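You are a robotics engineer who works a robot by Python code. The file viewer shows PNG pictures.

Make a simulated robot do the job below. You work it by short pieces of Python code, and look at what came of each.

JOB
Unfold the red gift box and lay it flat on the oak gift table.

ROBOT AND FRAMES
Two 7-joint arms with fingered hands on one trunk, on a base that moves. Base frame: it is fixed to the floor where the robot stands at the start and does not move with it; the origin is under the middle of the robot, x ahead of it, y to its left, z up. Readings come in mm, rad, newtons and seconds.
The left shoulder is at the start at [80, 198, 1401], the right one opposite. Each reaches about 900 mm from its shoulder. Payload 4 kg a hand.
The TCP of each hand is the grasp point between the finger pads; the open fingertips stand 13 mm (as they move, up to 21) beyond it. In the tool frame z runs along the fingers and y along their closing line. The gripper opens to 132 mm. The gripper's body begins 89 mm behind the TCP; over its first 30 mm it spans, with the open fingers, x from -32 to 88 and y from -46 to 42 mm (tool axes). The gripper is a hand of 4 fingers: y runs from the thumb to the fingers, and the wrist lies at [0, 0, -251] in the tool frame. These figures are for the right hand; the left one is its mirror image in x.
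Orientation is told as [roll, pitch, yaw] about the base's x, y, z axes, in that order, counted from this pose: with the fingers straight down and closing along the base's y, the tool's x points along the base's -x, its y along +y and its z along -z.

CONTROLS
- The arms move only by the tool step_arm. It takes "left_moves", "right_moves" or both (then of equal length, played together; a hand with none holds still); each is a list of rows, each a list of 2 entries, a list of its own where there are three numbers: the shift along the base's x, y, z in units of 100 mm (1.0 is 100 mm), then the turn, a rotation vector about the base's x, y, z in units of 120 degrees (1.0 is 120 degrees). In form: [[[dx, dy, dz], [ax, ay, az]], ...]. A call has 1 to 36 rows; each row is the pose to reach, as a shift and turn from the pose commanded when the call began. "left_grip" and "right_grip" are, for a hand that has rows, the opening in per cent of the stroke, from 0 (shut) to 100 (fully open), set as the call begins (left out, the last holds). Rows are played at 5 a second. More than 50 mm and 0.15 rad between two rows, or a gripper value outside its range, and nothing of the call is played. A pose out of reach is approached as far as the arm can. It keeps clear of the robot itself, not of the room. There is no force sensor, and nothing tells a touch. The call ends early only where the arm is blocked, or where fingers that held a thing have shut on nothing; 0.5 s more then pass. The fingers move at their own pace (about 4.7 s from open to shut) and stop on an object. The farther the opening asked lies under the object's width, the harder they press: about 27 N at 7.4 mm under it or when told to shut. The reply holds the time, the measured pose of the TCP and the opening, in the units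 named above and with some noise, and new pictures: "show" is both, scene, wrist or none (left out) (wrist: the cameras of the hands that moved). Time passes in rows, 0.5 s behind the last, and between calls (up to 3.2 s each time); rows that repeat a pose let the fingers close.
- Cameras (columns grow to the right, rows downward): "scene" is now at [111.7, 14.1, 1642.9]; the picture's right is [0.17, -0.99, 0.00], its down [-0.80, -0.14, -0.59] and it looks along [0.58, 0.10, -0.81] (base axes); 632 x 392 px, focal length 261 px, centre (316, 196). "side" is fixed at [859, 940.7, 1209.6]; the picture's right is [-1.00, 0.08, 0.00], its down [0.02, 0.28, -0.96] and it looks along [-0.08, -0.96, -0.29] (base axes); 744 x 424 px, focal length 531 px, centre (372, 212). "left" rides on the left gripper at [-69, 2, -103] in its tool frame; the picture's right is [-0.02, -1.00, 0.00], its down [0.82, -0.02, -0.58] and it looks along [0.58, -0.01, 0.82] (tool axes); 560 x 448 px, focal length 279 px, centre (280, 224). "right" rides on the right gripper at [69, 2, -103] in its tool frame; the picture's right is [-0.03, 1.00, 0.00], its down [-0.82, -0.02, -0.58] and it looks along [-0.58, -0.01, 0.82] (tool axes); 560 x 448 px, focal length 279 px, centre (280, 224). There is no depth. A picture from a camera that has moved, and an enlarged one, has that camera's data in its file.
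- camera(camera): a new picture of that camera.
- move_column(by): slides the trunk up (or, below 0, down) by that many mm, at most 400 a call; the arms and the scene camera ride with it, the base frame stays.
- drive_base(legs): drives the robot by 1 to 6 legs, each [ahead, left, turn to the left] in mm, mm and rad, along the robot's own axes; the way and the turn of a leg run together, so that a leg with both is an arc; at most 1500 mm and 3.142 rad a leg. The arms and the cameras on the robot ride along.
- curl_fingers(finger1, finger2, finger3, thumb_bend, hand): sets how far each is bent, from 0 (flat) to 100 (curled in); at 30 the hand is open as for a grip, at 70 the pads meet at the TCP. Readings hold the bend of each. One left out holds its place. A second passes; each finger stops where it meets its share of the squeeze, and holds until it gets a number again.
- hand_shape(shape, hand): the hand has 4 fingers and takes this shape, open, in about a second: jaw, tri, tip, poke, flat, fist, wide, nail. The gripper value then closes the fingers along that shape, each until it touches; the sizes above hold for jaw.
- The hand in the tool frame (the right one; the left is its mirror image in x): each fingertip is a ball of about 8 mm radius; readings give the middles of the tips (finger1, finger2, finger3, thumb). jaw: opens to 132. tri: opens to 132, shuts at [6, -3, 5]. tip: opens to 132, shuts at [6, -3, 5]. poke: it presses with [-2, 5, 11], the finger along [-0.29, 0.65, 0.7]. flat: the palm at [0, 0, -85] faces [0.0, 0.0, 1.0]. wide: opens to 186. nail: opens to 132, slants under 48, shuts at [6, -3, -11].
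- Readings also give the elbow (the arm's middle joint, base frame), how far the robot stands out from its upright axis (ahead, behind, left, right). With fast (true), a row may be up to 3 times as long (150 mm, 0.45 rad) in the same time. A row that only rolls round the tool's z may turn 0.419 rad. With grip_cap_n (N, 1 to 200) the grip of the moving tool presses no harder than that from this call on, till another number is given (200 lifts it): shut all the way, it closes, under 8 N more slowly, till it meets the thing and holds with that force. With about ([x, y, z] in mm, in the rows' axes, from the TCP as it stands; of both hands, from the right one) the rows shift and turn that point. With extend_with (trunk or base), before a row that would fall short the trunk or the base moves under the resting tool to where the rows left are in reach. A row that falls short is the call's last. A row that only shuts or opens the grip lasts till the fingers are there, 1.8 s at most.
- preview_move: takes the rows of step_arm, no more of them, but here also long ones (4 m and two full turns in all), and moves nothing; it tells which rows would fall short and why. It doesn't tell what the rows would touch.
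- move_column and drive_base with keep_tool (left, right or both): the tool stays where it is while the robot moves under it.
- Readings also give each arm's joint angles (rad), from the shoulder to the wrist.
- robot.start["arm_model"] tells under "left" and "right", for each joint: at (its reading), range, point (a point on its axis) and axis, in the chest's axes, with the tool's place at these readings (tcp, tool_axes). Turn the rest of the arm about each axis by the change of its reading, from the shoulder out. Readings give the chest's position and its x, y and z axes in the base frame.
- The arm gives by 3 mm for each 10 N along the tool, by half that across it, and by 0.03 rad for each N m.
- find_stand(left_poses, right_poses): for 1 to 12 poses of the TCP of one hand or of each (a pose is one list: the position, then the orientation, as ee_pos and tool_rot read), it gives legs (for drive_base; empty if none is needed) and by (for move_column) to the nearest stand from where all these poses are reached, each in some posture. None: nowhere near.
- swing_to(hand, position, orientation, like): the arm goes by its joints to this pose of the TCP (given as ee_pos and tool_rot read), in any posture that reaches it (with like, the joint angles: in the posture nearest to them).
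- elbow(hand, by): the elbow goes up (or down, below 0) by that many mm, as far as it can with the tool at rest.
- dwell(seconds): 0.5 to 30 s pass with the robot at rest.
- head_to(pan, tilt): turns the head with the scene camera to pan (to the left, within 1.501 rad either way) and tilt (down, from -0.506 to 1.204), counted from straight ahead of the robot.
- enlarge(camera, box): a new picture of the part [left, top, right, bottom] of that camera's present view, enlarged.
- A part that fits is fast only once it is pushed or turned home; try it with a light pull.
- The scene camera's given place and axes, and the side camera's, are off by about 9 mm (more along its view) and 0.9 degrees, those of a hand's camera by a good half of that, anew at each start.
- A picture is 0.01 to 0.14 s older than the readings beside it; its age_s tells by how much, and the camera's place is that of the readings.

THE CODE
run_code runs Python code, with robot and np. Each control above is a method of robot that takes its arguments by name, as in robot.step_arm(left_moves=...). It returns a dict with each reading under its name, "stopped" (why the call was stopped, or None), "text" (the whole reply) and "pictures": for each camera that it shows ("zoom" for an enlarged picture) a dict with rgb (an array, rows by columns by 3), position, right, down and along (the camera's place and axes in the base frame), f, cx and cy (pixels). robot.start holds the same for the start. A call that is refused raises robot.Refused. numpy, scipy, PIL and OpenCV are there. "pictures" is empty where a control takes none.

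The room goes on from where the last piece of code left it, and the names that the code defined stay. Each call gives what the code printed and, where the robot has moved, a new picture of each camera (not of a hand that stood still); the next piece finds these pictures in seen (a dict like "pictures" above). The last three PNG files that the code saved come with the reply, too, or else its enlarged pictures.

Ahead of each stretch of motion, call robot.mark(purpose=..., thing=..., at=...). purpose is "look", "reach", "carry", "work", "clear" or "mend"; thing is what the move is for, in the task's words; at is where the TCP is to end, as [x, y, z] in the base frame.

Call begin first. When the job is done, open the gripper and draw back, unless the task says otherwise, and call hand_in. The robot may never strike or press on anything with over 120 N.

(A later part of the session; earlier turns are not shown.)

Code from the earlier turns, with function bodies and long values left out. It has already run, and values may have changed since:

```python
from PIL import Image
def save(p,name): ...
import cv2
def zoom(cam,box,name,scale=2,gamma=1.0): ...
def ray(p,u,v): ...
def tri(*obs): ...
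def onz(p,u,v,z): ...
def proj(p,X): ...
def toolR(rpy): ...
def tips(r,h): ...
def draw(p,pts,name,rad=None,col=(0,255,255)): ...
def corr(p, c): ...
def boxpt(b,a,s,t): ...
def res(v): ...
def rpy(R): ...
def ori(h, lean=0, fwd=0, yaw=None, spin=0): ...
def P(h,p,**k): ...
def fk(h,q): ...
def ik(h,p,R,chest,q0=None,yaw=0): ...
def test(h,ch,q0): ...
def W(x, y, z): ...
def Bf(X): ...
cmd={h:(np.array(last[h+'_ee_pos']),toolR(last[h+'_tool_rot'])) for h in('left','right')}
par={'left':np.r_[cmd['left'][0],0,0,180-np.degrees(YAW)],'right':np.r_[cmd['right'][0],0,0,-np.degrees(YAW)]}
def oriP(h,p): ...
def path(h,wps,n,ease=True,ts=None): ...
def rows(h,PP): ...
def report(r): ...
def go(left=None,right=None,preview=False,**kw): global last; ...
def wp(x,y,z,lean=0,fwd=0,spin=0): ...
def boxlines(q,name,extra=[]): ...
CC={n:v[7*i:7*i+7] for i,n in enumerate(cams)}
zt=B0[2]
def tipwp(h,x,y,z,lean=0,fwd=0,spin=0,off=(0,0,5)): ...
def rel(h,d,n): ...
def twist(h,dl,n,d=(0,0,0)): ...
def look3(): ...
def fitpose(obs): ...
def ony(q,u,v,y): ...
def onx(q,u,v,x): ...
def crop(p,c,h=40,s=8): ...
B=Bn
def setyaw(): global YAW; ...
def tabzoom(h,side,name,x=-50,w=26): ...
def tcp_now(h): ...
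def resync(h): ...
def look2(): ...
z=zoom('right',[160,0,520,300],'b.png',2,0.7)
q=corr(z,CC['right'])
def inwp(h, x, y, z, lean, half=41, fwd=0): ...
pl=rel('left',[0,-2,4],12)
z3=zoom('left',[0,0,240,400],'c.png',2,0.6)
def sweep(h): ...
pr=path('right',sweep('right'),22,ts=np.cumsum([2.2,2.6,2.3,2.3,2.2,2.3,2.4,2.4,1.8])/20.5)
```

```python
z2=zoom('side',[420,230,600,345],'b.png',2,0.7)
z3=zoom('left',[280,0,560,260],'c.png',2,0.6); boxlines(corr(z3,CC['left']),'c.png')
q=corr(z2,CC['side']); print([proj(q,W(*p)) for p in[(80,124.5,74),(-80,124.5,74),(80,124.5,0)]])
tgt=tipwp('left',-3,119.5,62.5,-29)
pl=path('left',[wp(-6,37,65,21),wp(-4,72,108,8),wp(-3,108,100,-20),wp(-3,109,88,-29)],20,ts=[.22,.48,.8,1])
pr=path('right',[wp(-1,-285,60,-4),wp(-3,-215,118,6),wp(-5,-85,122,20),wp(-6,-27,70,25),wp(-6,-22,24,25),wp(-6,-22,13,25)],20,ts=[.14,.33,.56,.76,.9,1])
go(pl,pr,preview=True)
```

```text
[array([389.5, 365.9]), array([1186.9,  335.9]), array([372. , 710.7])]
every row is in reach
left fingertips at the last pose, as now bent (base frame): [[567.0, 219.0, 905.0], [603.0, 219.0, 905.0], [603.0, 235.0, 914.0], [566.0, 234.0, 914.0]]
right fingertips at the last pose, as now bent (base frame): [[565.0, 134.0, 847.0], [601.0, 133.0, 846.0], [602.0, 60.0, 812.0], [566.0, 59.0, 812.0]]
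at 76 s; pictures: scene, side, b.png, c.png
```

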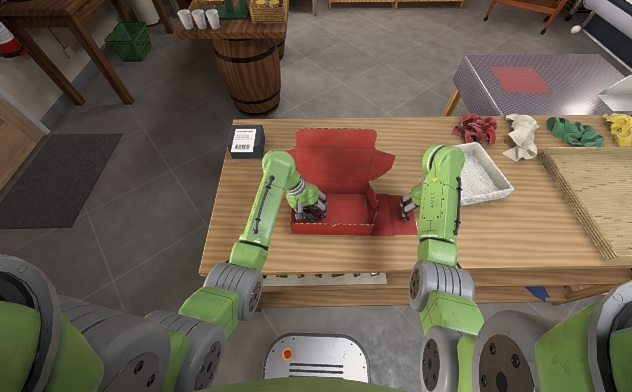

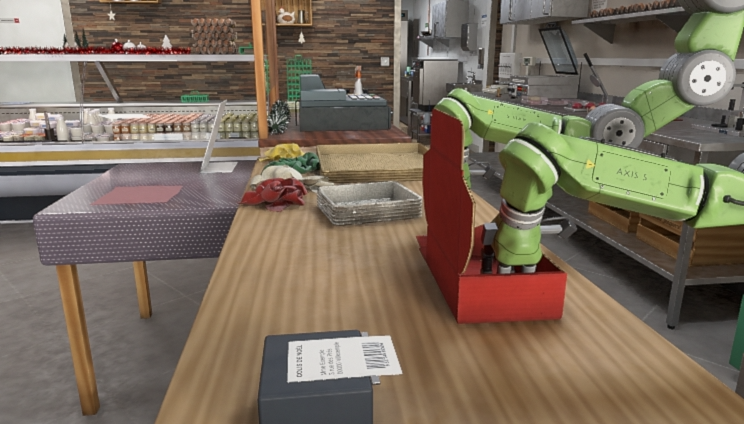

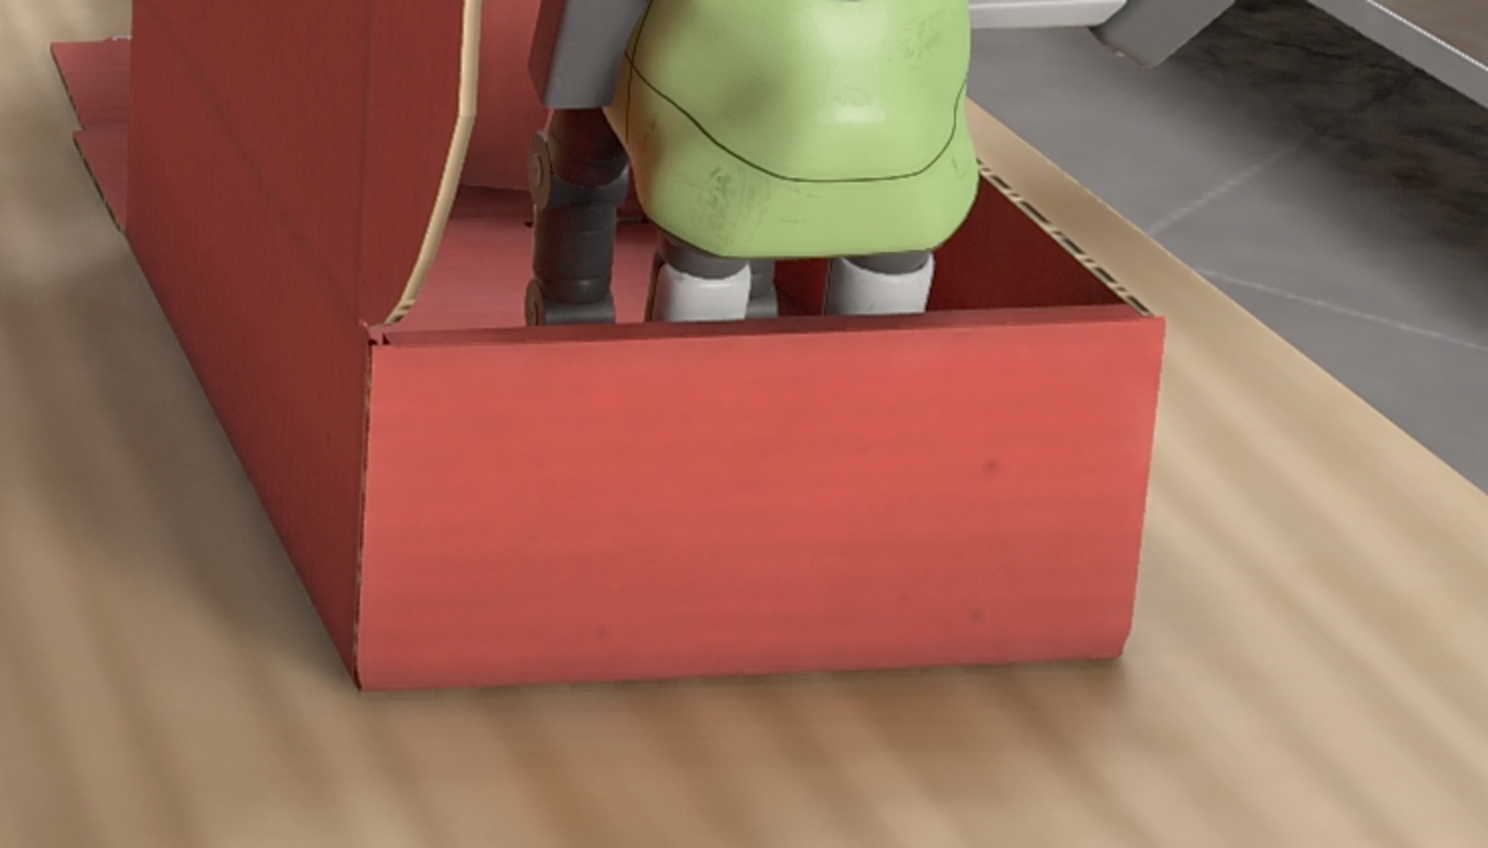

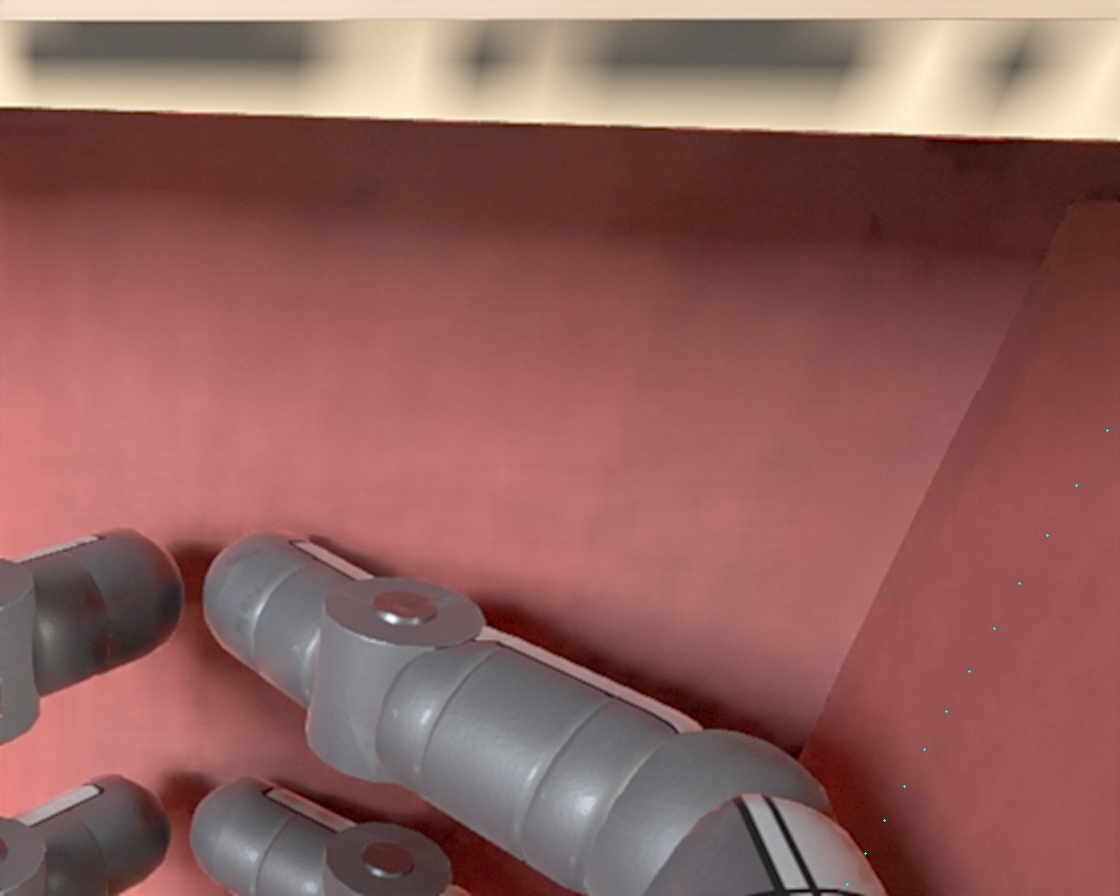

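```python
import inspect
print(B,par,cmd)
b=fitpose([('side',z2,(80,124.5,74),(371,348)),('side',z2,(-80,124.5,74),(1165,319)),('side',z2,(80,124.5,0),(358,692)),('side',z2,(80,-123,0),(124,233)),('left',z3,(-76,113.5,2.7),(1070,205))]); print(b)
```

```text
[589.6 117.1 822.1   0.  160.4 248.9  74.2] {'left': array([582.5, 156.6, 834.6,  23. ,   0. ,  -0. ]), 'right': array([ 590.8, -177.1,  838.8,   -6. ,    0. ,    0. ])} {'left': (array([582.5, 156.6, 834.6]), array([[ 1. ,  0. ,  0. ],
       [ 0. , -0.9, -0.4],
       [ 0. ,  0.4, -0.9]])), 'right': (array([ 590.8, -177.1,  838.8]), array([[-1. , -0. ,  0. ],
       [-0. ,  1. , -0.1],
       [ 0. , -0.1, -1. ]]))}
pose [591.8 108.5] 0.19883528720604643 res [-1.3  0.  -1.9  0.2 -2.1 -0.5 -0.8  0.7  1.6 -4.4]
[591.8 108.5   0. ]
at 76 s; pictures: none, as the robot has not moved
```

```python
print(CC)
Bold=B.copy()
B[[0,1,3]]=b; setyaw()
z1=zoom('scene',[180,80,480,300],'a.png',2,0.7)
z2n=zoom('side',[400,160,640,330],'b.png',2,0.7)
p=robot.camera(camera='left')['pictures']['left']; Image.fromarray(cv2.resize((255*(p['rgb']/255.)**0.6).astype(np.uint8),None,fx=2,fy=2,interpolation=cv2.INTER_CUBIC)).save('c.png'); pL=p
```

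```text
{'scene': array([  3.1,   3. , -11.3,   0. ,  -0. ,   0. ,  -0. ]), 'side': array([2.3, 5.5, 9.3, 0. , 0. , 0. , 0. ]), 'right': array([-4. ,  1.8, -0.8, -0. , -0. , -0. ,  0. ]), 'left': array([-3.4,  1.1,  2.7,  0. , -0. ,  0. ,  0. ])}
at 76 s; pictures: a.png, b.png, c.png
```

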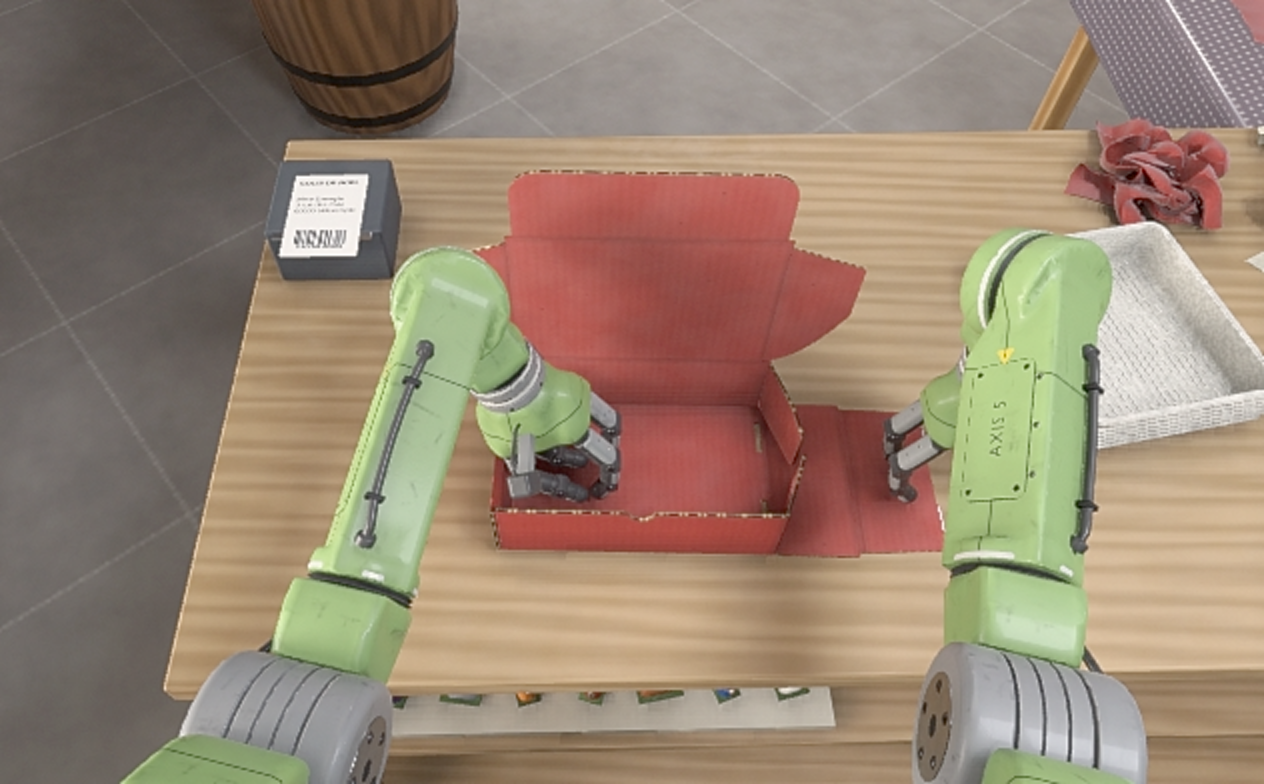

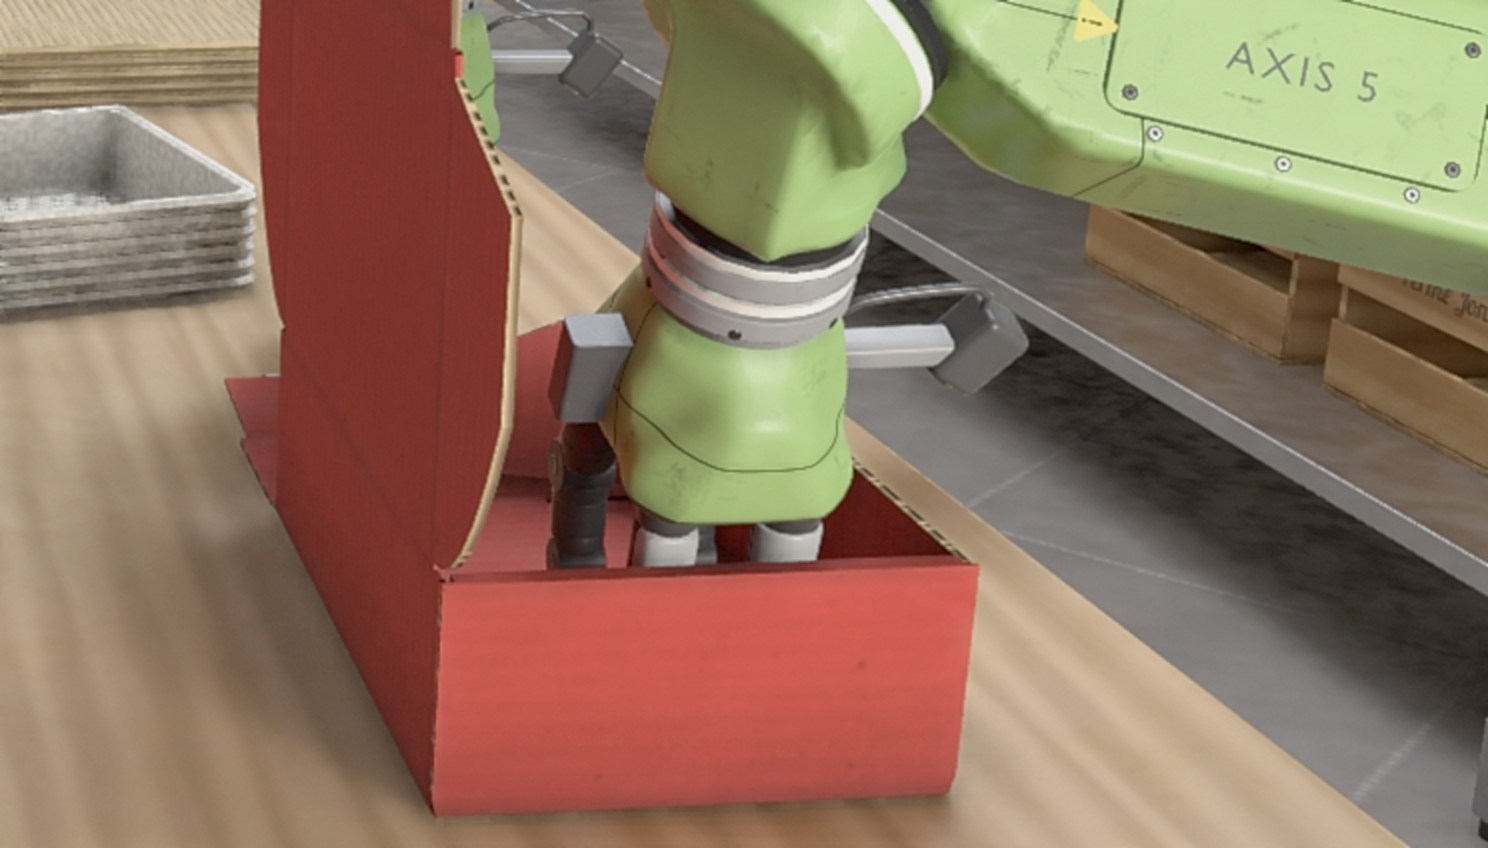

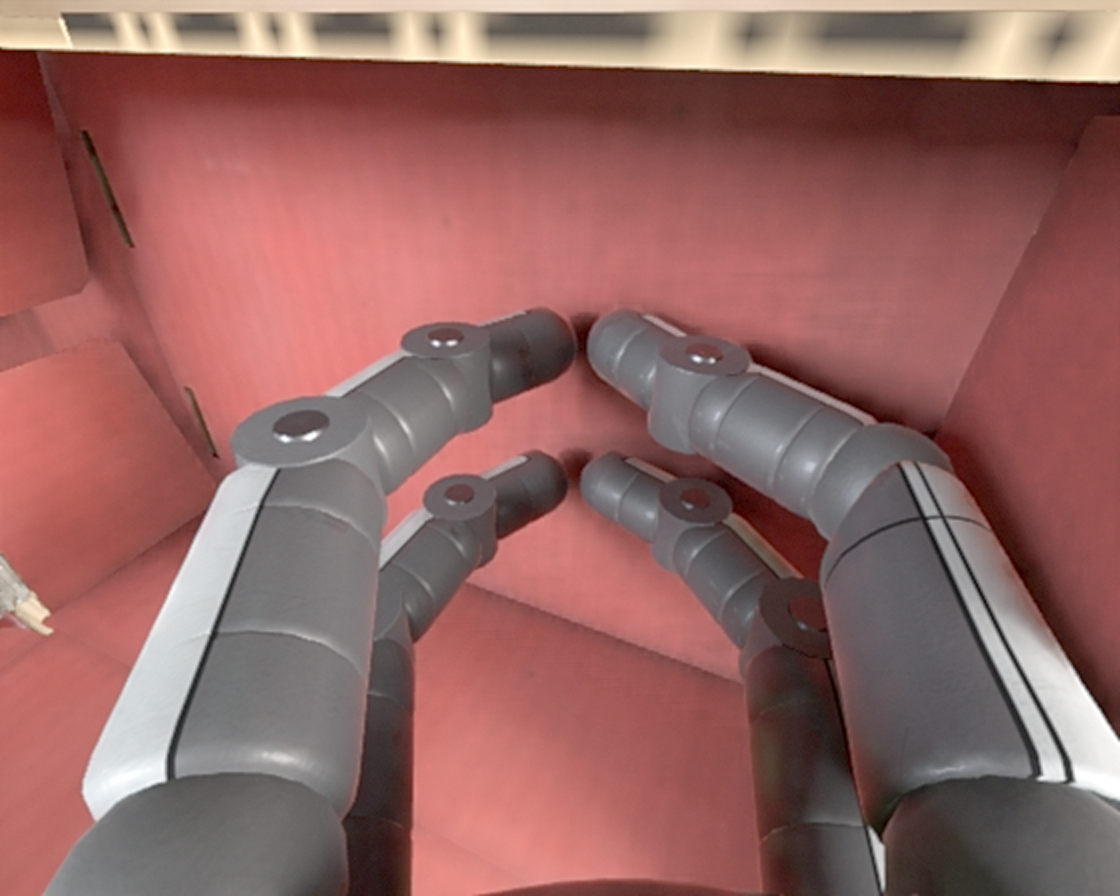

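```python
pL2=dict(pL); pL2['f']=pL['f']*2; pL2['cx']=pL['cx']*2; pL2['cy']=pL['cy']*2; pL2['rgb']=np.array(Image.open('c.png'))
b=fitpose([('side',z2n,(80,124.5,74),(441,584)),('side',z2n,(-80,124.5,74),(978,565)),('side',z2n,(80,124.5,0),(432,816)),('side',z2n,(-80,124.5,0),(951,794)),
 ('scene',z1,(-80,124.5,74),(492,513)),('scene',z1,(-80,124.5,0),(499,550)),('scene',z1,(-80,-121,73),(787,516)),('scene',z1,(-80,0,70),(641,520))])
B[[0,1,3]]=b; setyaw()
boxlines(corr(z1,CC['scene']),'a.png'); boxlines(corr(z2n,CC['side']),'b.png'); boxlines(corr(pL2,CC['left']),'c.png')
```

```text
pose [589.9 108.7] 0.2632883843376972 res [ 1.1  0.2  0.4  0.2  0.3 -0.   1.  -0.2 -1.  -1.5 -0.8 -0.5  2.1  1.5
  0.6 -2.9]
at 76 s; pictures: a.png, b.png, c.png
```

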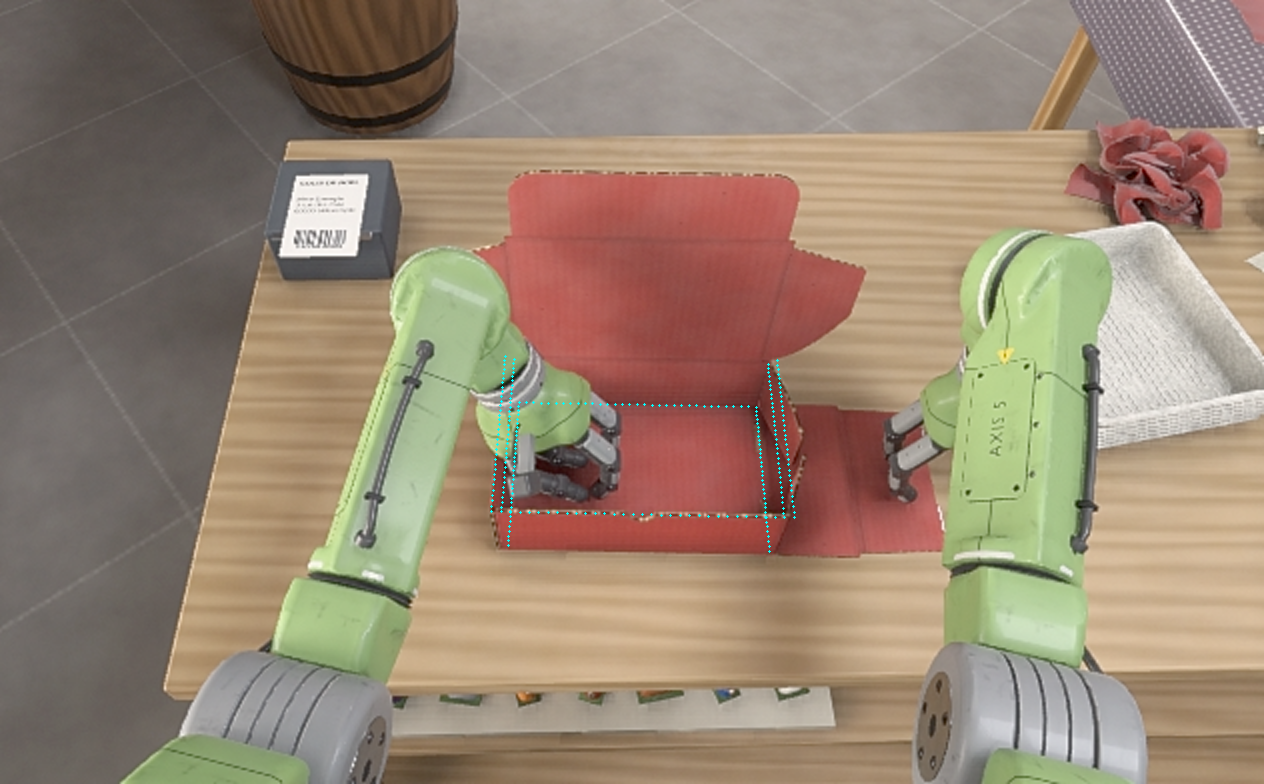

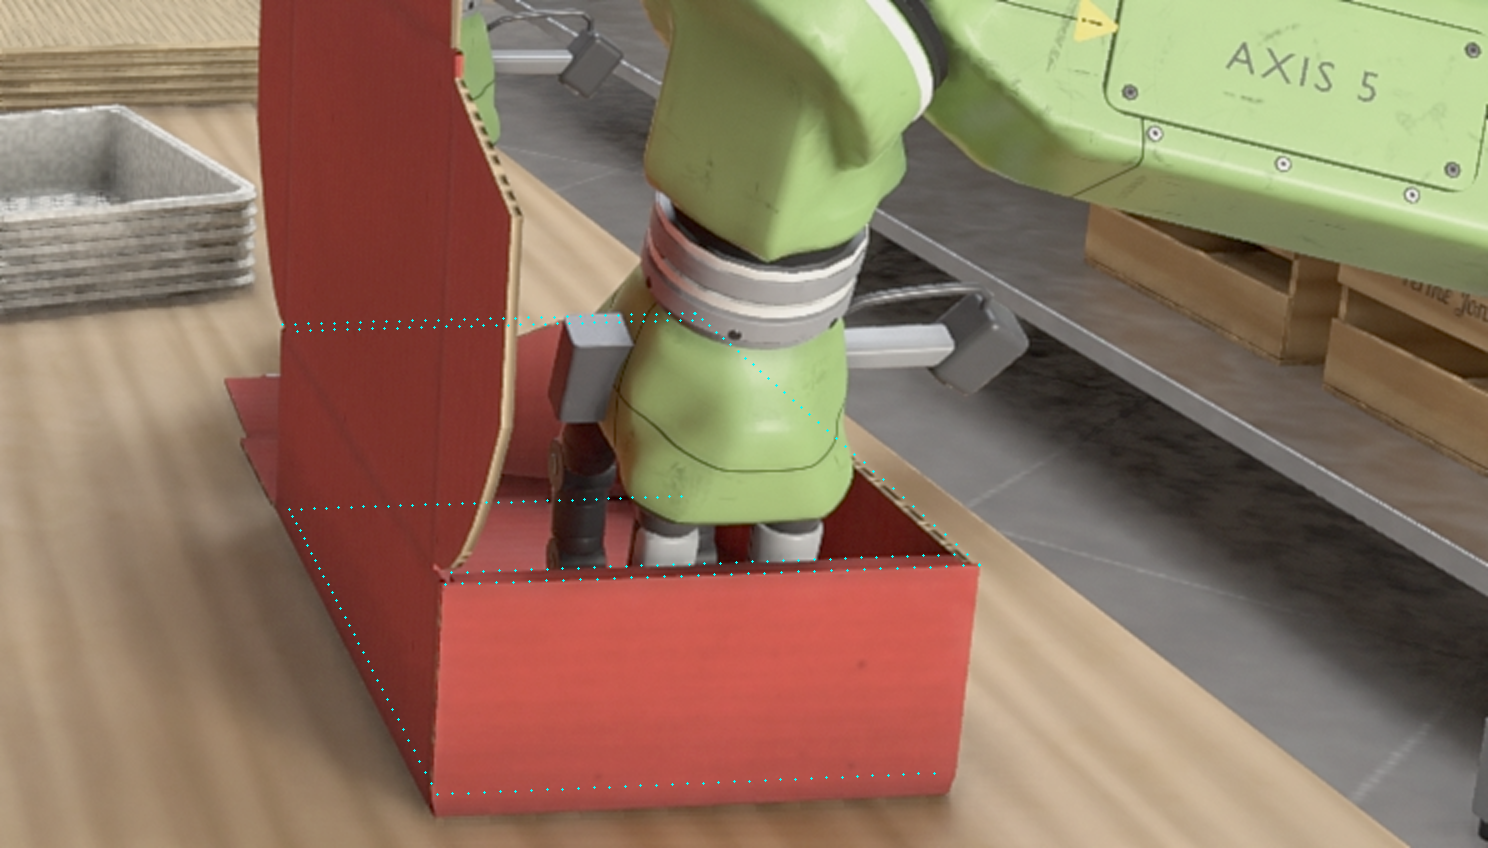

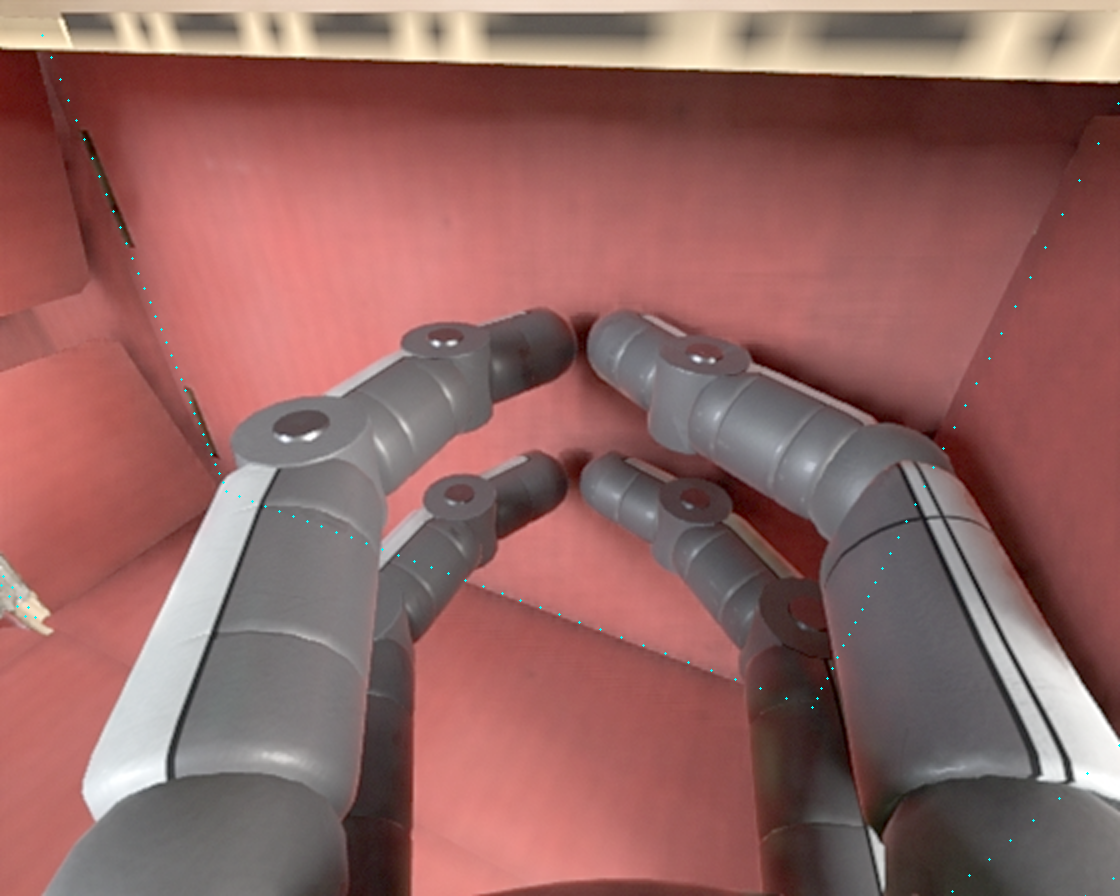

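```python
pl=path('left',[wp(-6,37,65,21),wp(-4,72,108,8),wp(-3,108,100,-20),wp(-3,109,88,-29)],20,ts=[.22,.48,.8,1])
pr=path('right',[wp(0,-278,60,-4),wp(-3,-215,118,6),wp(-5,-85,122,20),wp(-6,-27,70,25),wp(-6,-22,24,25),wp(-6,-22,13,25)],20,ts=[.14,.33,.56,.76,.9,1])
np.set_printoptions(precision=1,suppress=True,linewidth=160)
for a,b_ in zip(pl,pr): print(Bf(a[:3]),a[3:],Bf(b_[:3]),b_[3:])
go(pl,pr,preview=True)
```

```text
[-7.1 44.3 20.6] [23.   0.   0.1] [  -0.2 -285.3   26.1] [-5.9  0.   0.1]
[-6.9 41.2 29.9] [22.8  0.   0.1] [  -0.1 -283.7   37.2] [-5.4  0.   0.1]
[-6.7 38.9 40.1] [22.4  0.   0. ] [  -0.  -280.9   49.9] [-4.7  0.   0. ]
[-6.4 37.5 50.9] [21.9  0.   0. ] [  -0.  -276.5   64.2] [-3.7  0.   0. ]
[-6.1 37.  61.7] [21.2  0.   0. ] [  -0.6 -264.9   83.2] [-1.6  0.   0. ]
[-5.7 38.4 72.9] [20.1  0.   0. ] [  -1.7 -245.3  103.5] [1.6 0.  0. ]
[-5.2 44.9 85.6] [17.9  0.   0. ] [  -2.8 -221.1  116.9] [5.2 0.  0. ]
[-4.7 55.  97.7] [14.6  0.   0. ] [  -3.5 -192.4  119.4] [8.8 0.  0. ]
[ -4.2  65.8 106.1] [10.7  0.   0. ] [  -4.1 -154.   120.8] [13.1  0.   0. ]
[ -3.9  74.6 108. ] [6.6 0.  0. ] [  -4.6 -114.6  121.7] [17.1  0.   0. ]
[ -3.6  83.4 107.3] [1.4 0.  0. ] [ -5. -84. 122.] [20.1  0.   0. ]
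[ -3.4  92.4 105.9] [-4.6  0.   0. ] [ -5.4 -60.4 113.4] [22.3  0.   0. ]
[ -3.2 100.2 104.1] [-10.6   0.    0. ] [ -5.8 -40.5  95.1] [24.  0.  0.]
[ -3.  105.6 102.1] [-15.9   0.    0. ] [ -6.  -28.6  75.5] [24.9  0.   0. ]
[ -3.  108.  100.1] [-19.8   0.    0. ] [ -6.  -24.9  57.5] [25.  0.  0.]
[ -3.  108.4  97.9] [-22.6   0.    0. ] [ -6.  -22.8  38.4] [25.  0.  0.]
[ -3.  108.7  95.4] [-24.9   0.    0. ] [ -6.  -22.   25.3] [25.  0.  0.]
[ -3.  108.9  92.7] [-26.7   0.    0. ] [ -6.  -22.   18.8] [25.  0.  0.]
[ -3.  109.   90.2] [-28.   0.   0.] [ -6.  -22.   14.7] [25.  0.  0.]
[ -3. 109.  88.] [-29.   0.   0.] [ -6. -22.  13.] [25.  0.  0.]
every row is in reach
left fingertips at the last pose, as now bent (base frame): [[568.0, 210.0, 905.0], [604.0, 210.0, 905.0], [603.0, 226.0, 914.0], [566.0, 226.0, 914.0]]
right fingertips at the last pose, as now bent (base frame): [[566.0, 125.0, 847.0], [602.0, 125.0, 846.0], [602.0, 51.0, 812.0], [566.0, 51.0, 812.0]]
at 76 s; pictures: scene, side
```

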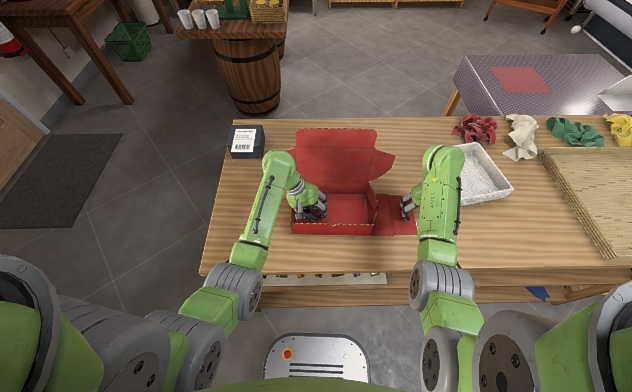

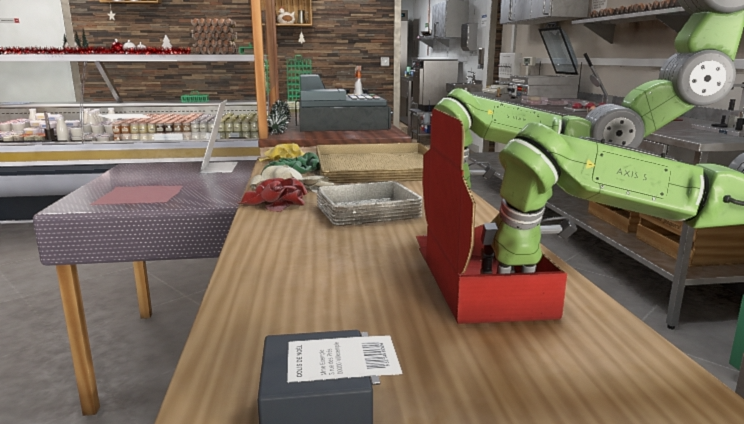

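```python
robot.mark(purpose='reach',thing='left side wall of the red gift box',at=[float(v) for v in W(-3,109,88)])
r=go(pl,pr,left_grip=18,right_grip=2)
def hand(h,name,g=0.6):
    p=robot.camera(camera=h)['pictures'][h]; q=dict(p); q['rgb']=cv2.resize((255*(p['rgb']/255.)**g).astype(np.uint8),None,fx=2,fy=2,interpolation=cv2.INTER_CUBIC)
    for k in('f','cx','cy'): q[k]=p[k]*2
    Image.fromarray(q['rgb']).save(name); return q
z1=zoom('scene',[180,80,480,300],'a.png',2,0.7); z2=zoom('side',[400,160,640,330],'b.png',2,0.7); z3=hand('left','c.png')
boxlines(corr(z1,CC['scene']),'a.png'); boxlines(corr(z2,CC['side']),'b.png'); boxlines(corr(z3,CC['left']),'c.png')
```

```text
stopped: None t 80.8
left box [ -4.7 107.1  92.1] err [-1.7 -1.9  4.1] roterr(deg) [0.  0.3 0.3] open 24.3 bend [63.0, 63.0, 63.0, 62.0]
   tips [[-22.5, 91.8, 78.3], [13.6, 91.6, 77.8], [13.5, 126.4, 96.9], [-24.3, 126.6, 97.3]]
right box [ -6.5 -24.7  16.2] err [-0.5 -2.7  3.2] roterr(deg) [-0.2  0.1 -0.2] open 2.5 bend [70.0, 69.0, 70.0, 71.0]
   tips [[-23.8, -14.9, 16.1], [11.8, -13.8, 15.5], [11.3, -29.8, 9.1], [-25.3, -28.7, 9.7]]
at 81 s; pictures: scene, right, left, side, a.png, b.png, c.png
```

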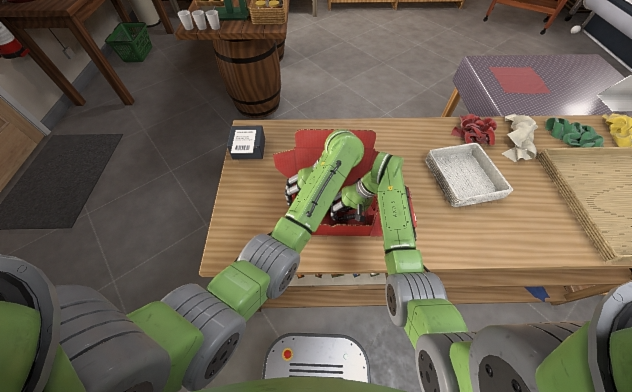

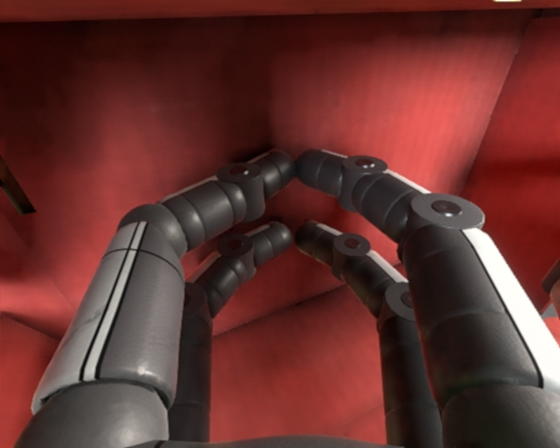

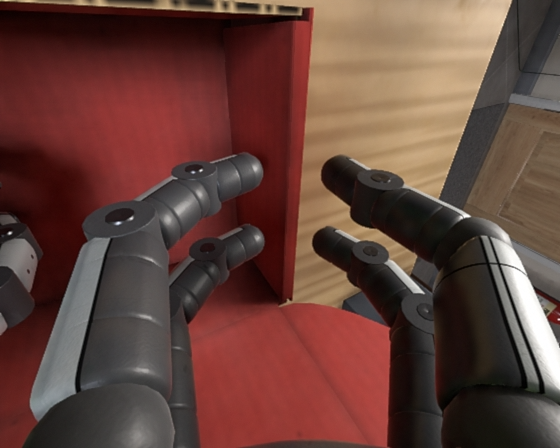

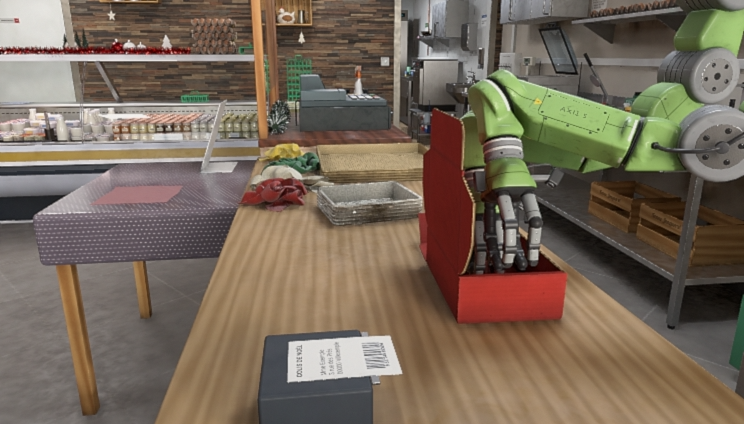

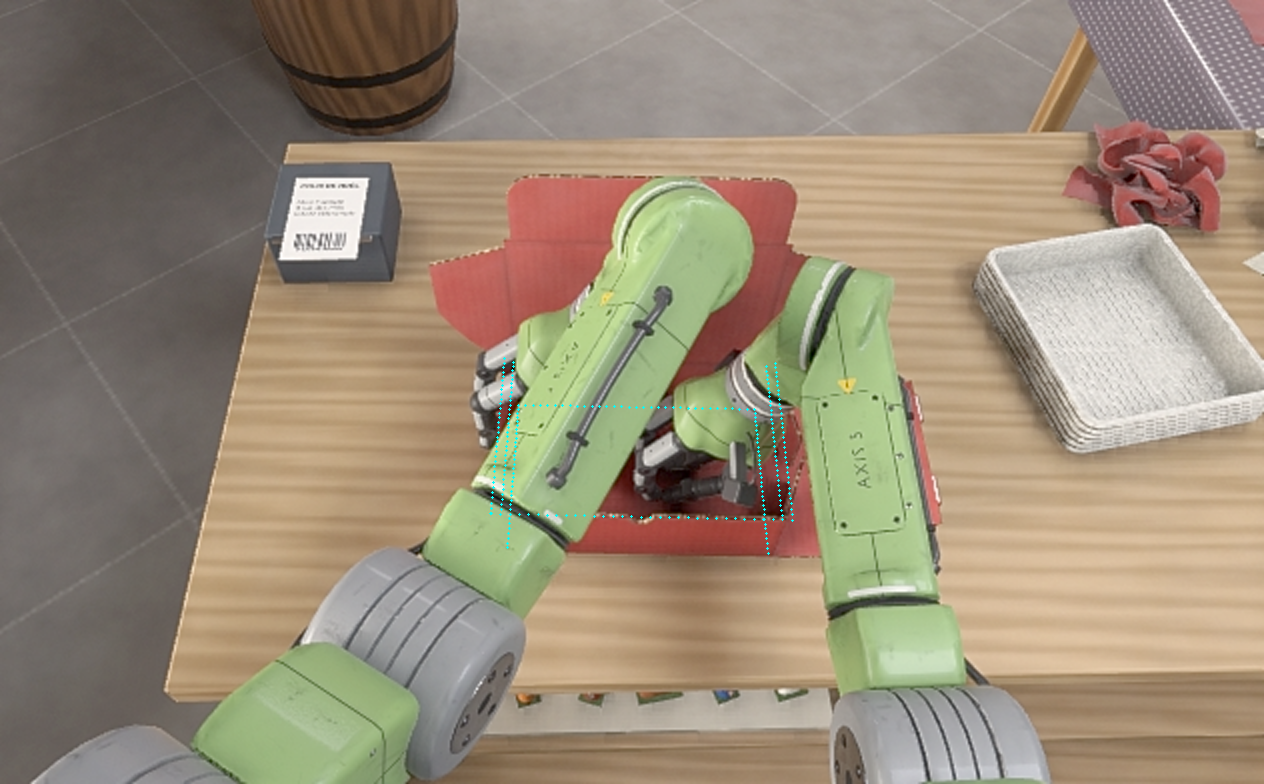

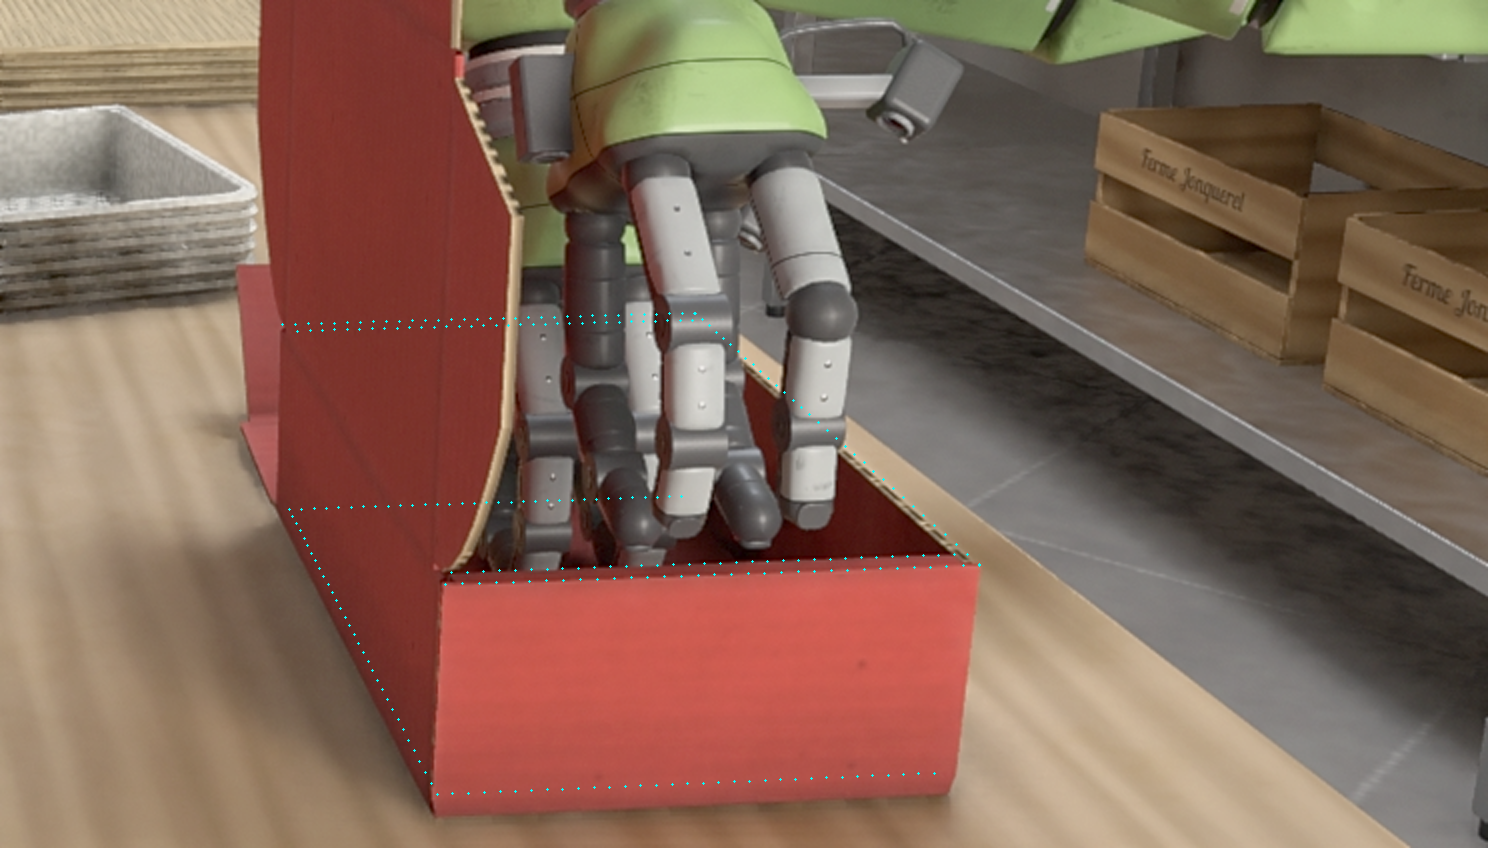

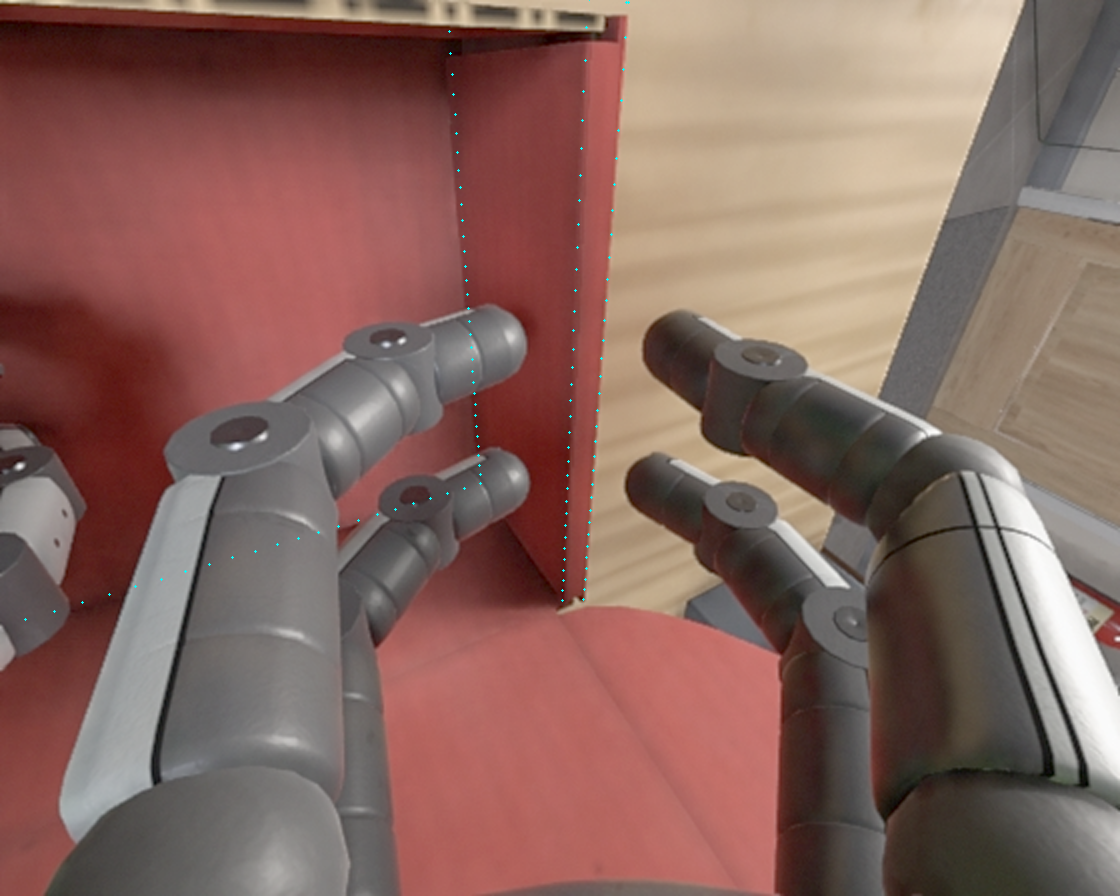

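```python
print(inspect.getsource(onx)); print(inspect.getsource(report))
q=corr(z2,CC['side'])
for uv in[(237,266),(249,415),(244,423),(276,503)]:
    print(uv,[Bf(onx(q,uv,W(x,-200,0)[0])) for x in(76,80)])
q=corr(z2n,CC['side'])
for uv in[(226,378),(246,437),(242,442)]:
    print(uv,[Bf(onx(q,uv,W(x,-200,0)[0])) for x in(76,80)])
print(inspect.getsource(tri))
for i in range(3):
    r=robot.camera(camera='left'); print([k for k in r if 'pos' in k][:5]); 
    if 'left_ee_pos' in r: print(Bf(r['left_ee_pos']),Bf(r['right_ee_pos']))
zt0=tabzoom('left',1,'a.png')
```

```text
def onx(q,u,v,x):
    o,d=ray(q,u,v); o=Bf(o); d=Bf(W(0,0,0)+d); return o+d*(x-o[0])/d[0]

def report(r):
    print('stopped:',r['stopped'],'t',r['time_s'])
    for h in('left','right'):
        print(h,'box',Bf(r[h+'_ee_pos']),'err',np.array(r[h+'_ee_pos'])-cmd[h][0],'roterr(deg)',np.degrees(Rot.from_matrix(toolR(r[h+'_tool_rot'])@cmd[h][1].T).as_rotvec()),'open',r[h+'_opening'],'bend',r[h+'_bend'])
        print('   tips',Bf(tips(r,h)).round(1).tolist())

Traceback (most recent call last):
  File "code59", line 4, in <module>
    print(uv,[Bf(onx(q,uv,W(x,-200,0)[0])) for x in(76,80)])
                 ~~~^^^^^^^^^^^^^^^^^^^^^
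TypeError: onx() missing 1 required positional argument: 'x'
at 81 s; pictures: none, as the robot has not moved
```

```python
q=corr(z2,CC['side'])
for uv in[(237,266),(249,415),(244,423),(276,503)]:
    print(uv,[onx(q,*uv,x) for x in(76,80)])
q=corr(z2n,CC['side'])
for uv in[(226,378),(246,437),(242,442)]:
    print(uv,[onx(q,*uv,x) for x in(76,80)])
for i in range(3):
    r=robot.camera(camera='left'); print([k for k in r if 'pos' in k][:5]); 
    if 'left_ee_pos' in r: print(Bf(r['left_ee_pos']),Bf(r['right_ee_pos']))
zt0=tabzoom('left',1,'a.png')
```

```text
(237, 266) [array([  76. , -245. ,   61.8]), array([  80. , -222.9,   68.3])]
(249, 415) [array([  76. , -208.5,    8. ]), array([  80. , -187.2,   15.7])]
(244, 423) [array([  76. , -219.3,    0.6]), array([  80. , -197.8,    8.4])]
(276, 503) [array([  76. , -146. ,   -6.6]), array([  80. , -126. ,    1.3])]
(226, 378) [array([  76. , -264.8,    5.1]), array([  80. , -242.4,   12.9])]
(246, 437) [array([  76. , -213.9,   -3.7]), array([  80. , -192.5,    4.2])]
(242, 442) [array([  76. , -222.7,   -9.1]), array([  80. , -201.1,   -1.1])]
[]
[]
[]
px per mm up/out [10.   3.5] [28.  -0.9]
at 81 s; pictures: a.png
```

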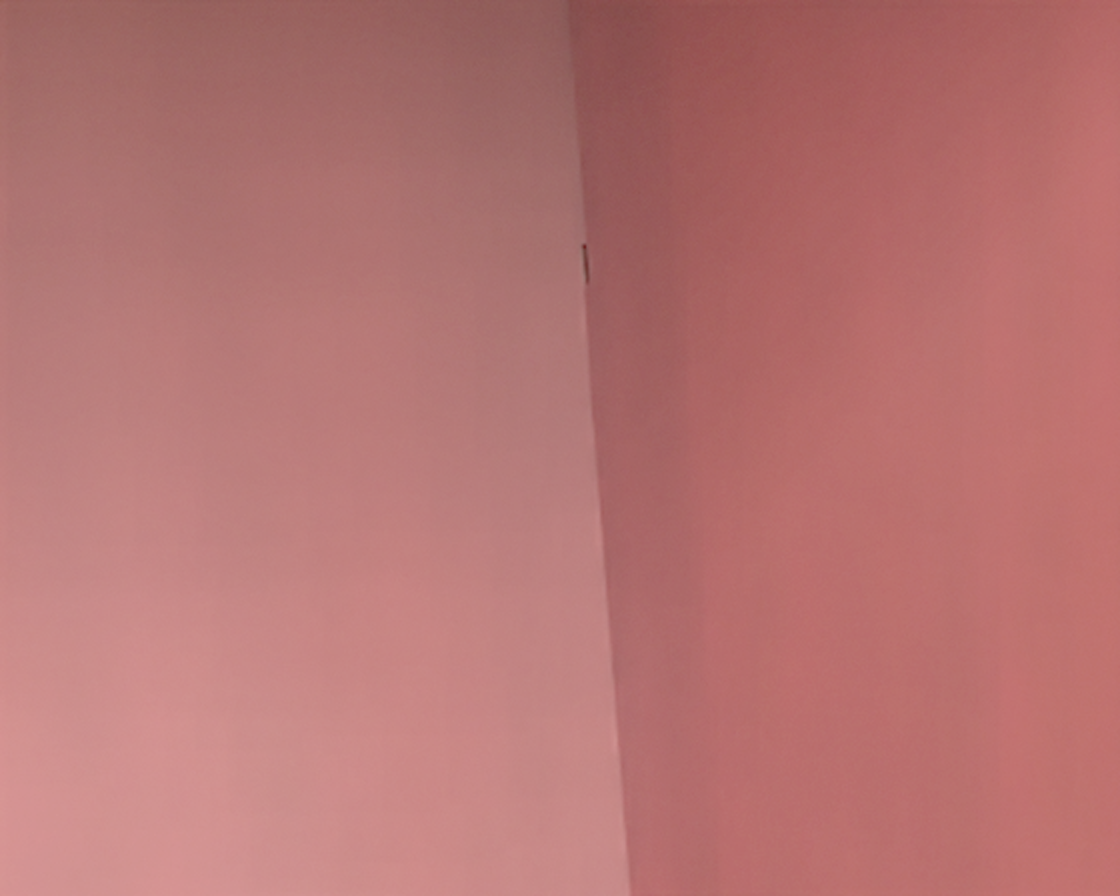

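```python
def tcpnow(h,n=4):
    P=[]
    for i in range(n):
        p=robot.camera(camera=h)['pictures'][h]; P.append(np.array(p['position'])-cmd[h][1]@np.array([-69 if h=='left' else 69,2,-103]))
    return Bf(np.mean(P,axis=0))
print(tcpnow('left'),tcpnow('right'))
w=tipwp('left',-3,119.5,62.0,-29); print(Bf(w[:3]))
pl=path('left',[tipwp('left',-3,117,72,-29),w],5,ts=[.55,1])
robot.mark(purpose='reach',thing='left side wall of the red gift box',at=[float(v) for v in w[:3]])
r=go(pl,None,left_grip=14)
z2=zoom('side',[400,160,640,330],'b.png',2,0.7); z3=hand('left','c.png')
boxlines(corr(z2,CC['side']),'b.png'); boxlines(corr(z3,CC['left']),'c.png')
print(tcpnow('left'),tcpnow('right'))
```

```text
[ -4.2 106.2  94.7] [ -6.4 -25.1  17.2]
[ -3.  117.1  66.4]
stopped: None t 82.3
left box [ -5.2 115.6  70.4] err [-2.2 -1.5  4. ] roterr(deg) [-0.1  0.3  0.4] open 19.0 bend [65.0, 65.0, 65.0, 64.0]
   tips [[-23.2, 103.4, 58.2], [12.4, 103.0, 58.2], [13.1, 133.1, 74.0], [-23.8, 133.0, 74.5]]
right box [ -4.8 -23.4  16.9] err [ 1.2 -1.4  3.9] roterr(deg) [-0.1  0.1 -0.2] open 2.7 bend [70.0, 69.0, 69.0, 71.0]
   tips [[-22.1, -13.6, 16.8], [13.5, -12.5, 16.3], [12.6, -30.3, 8.9], [-23.4, -28.3, 9.4]]
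[ -4.2 116.4  72. ] [ -5.1 -23.1  18.2]
at 82 s; pictures: scene, left, side, b.png, c.png
```

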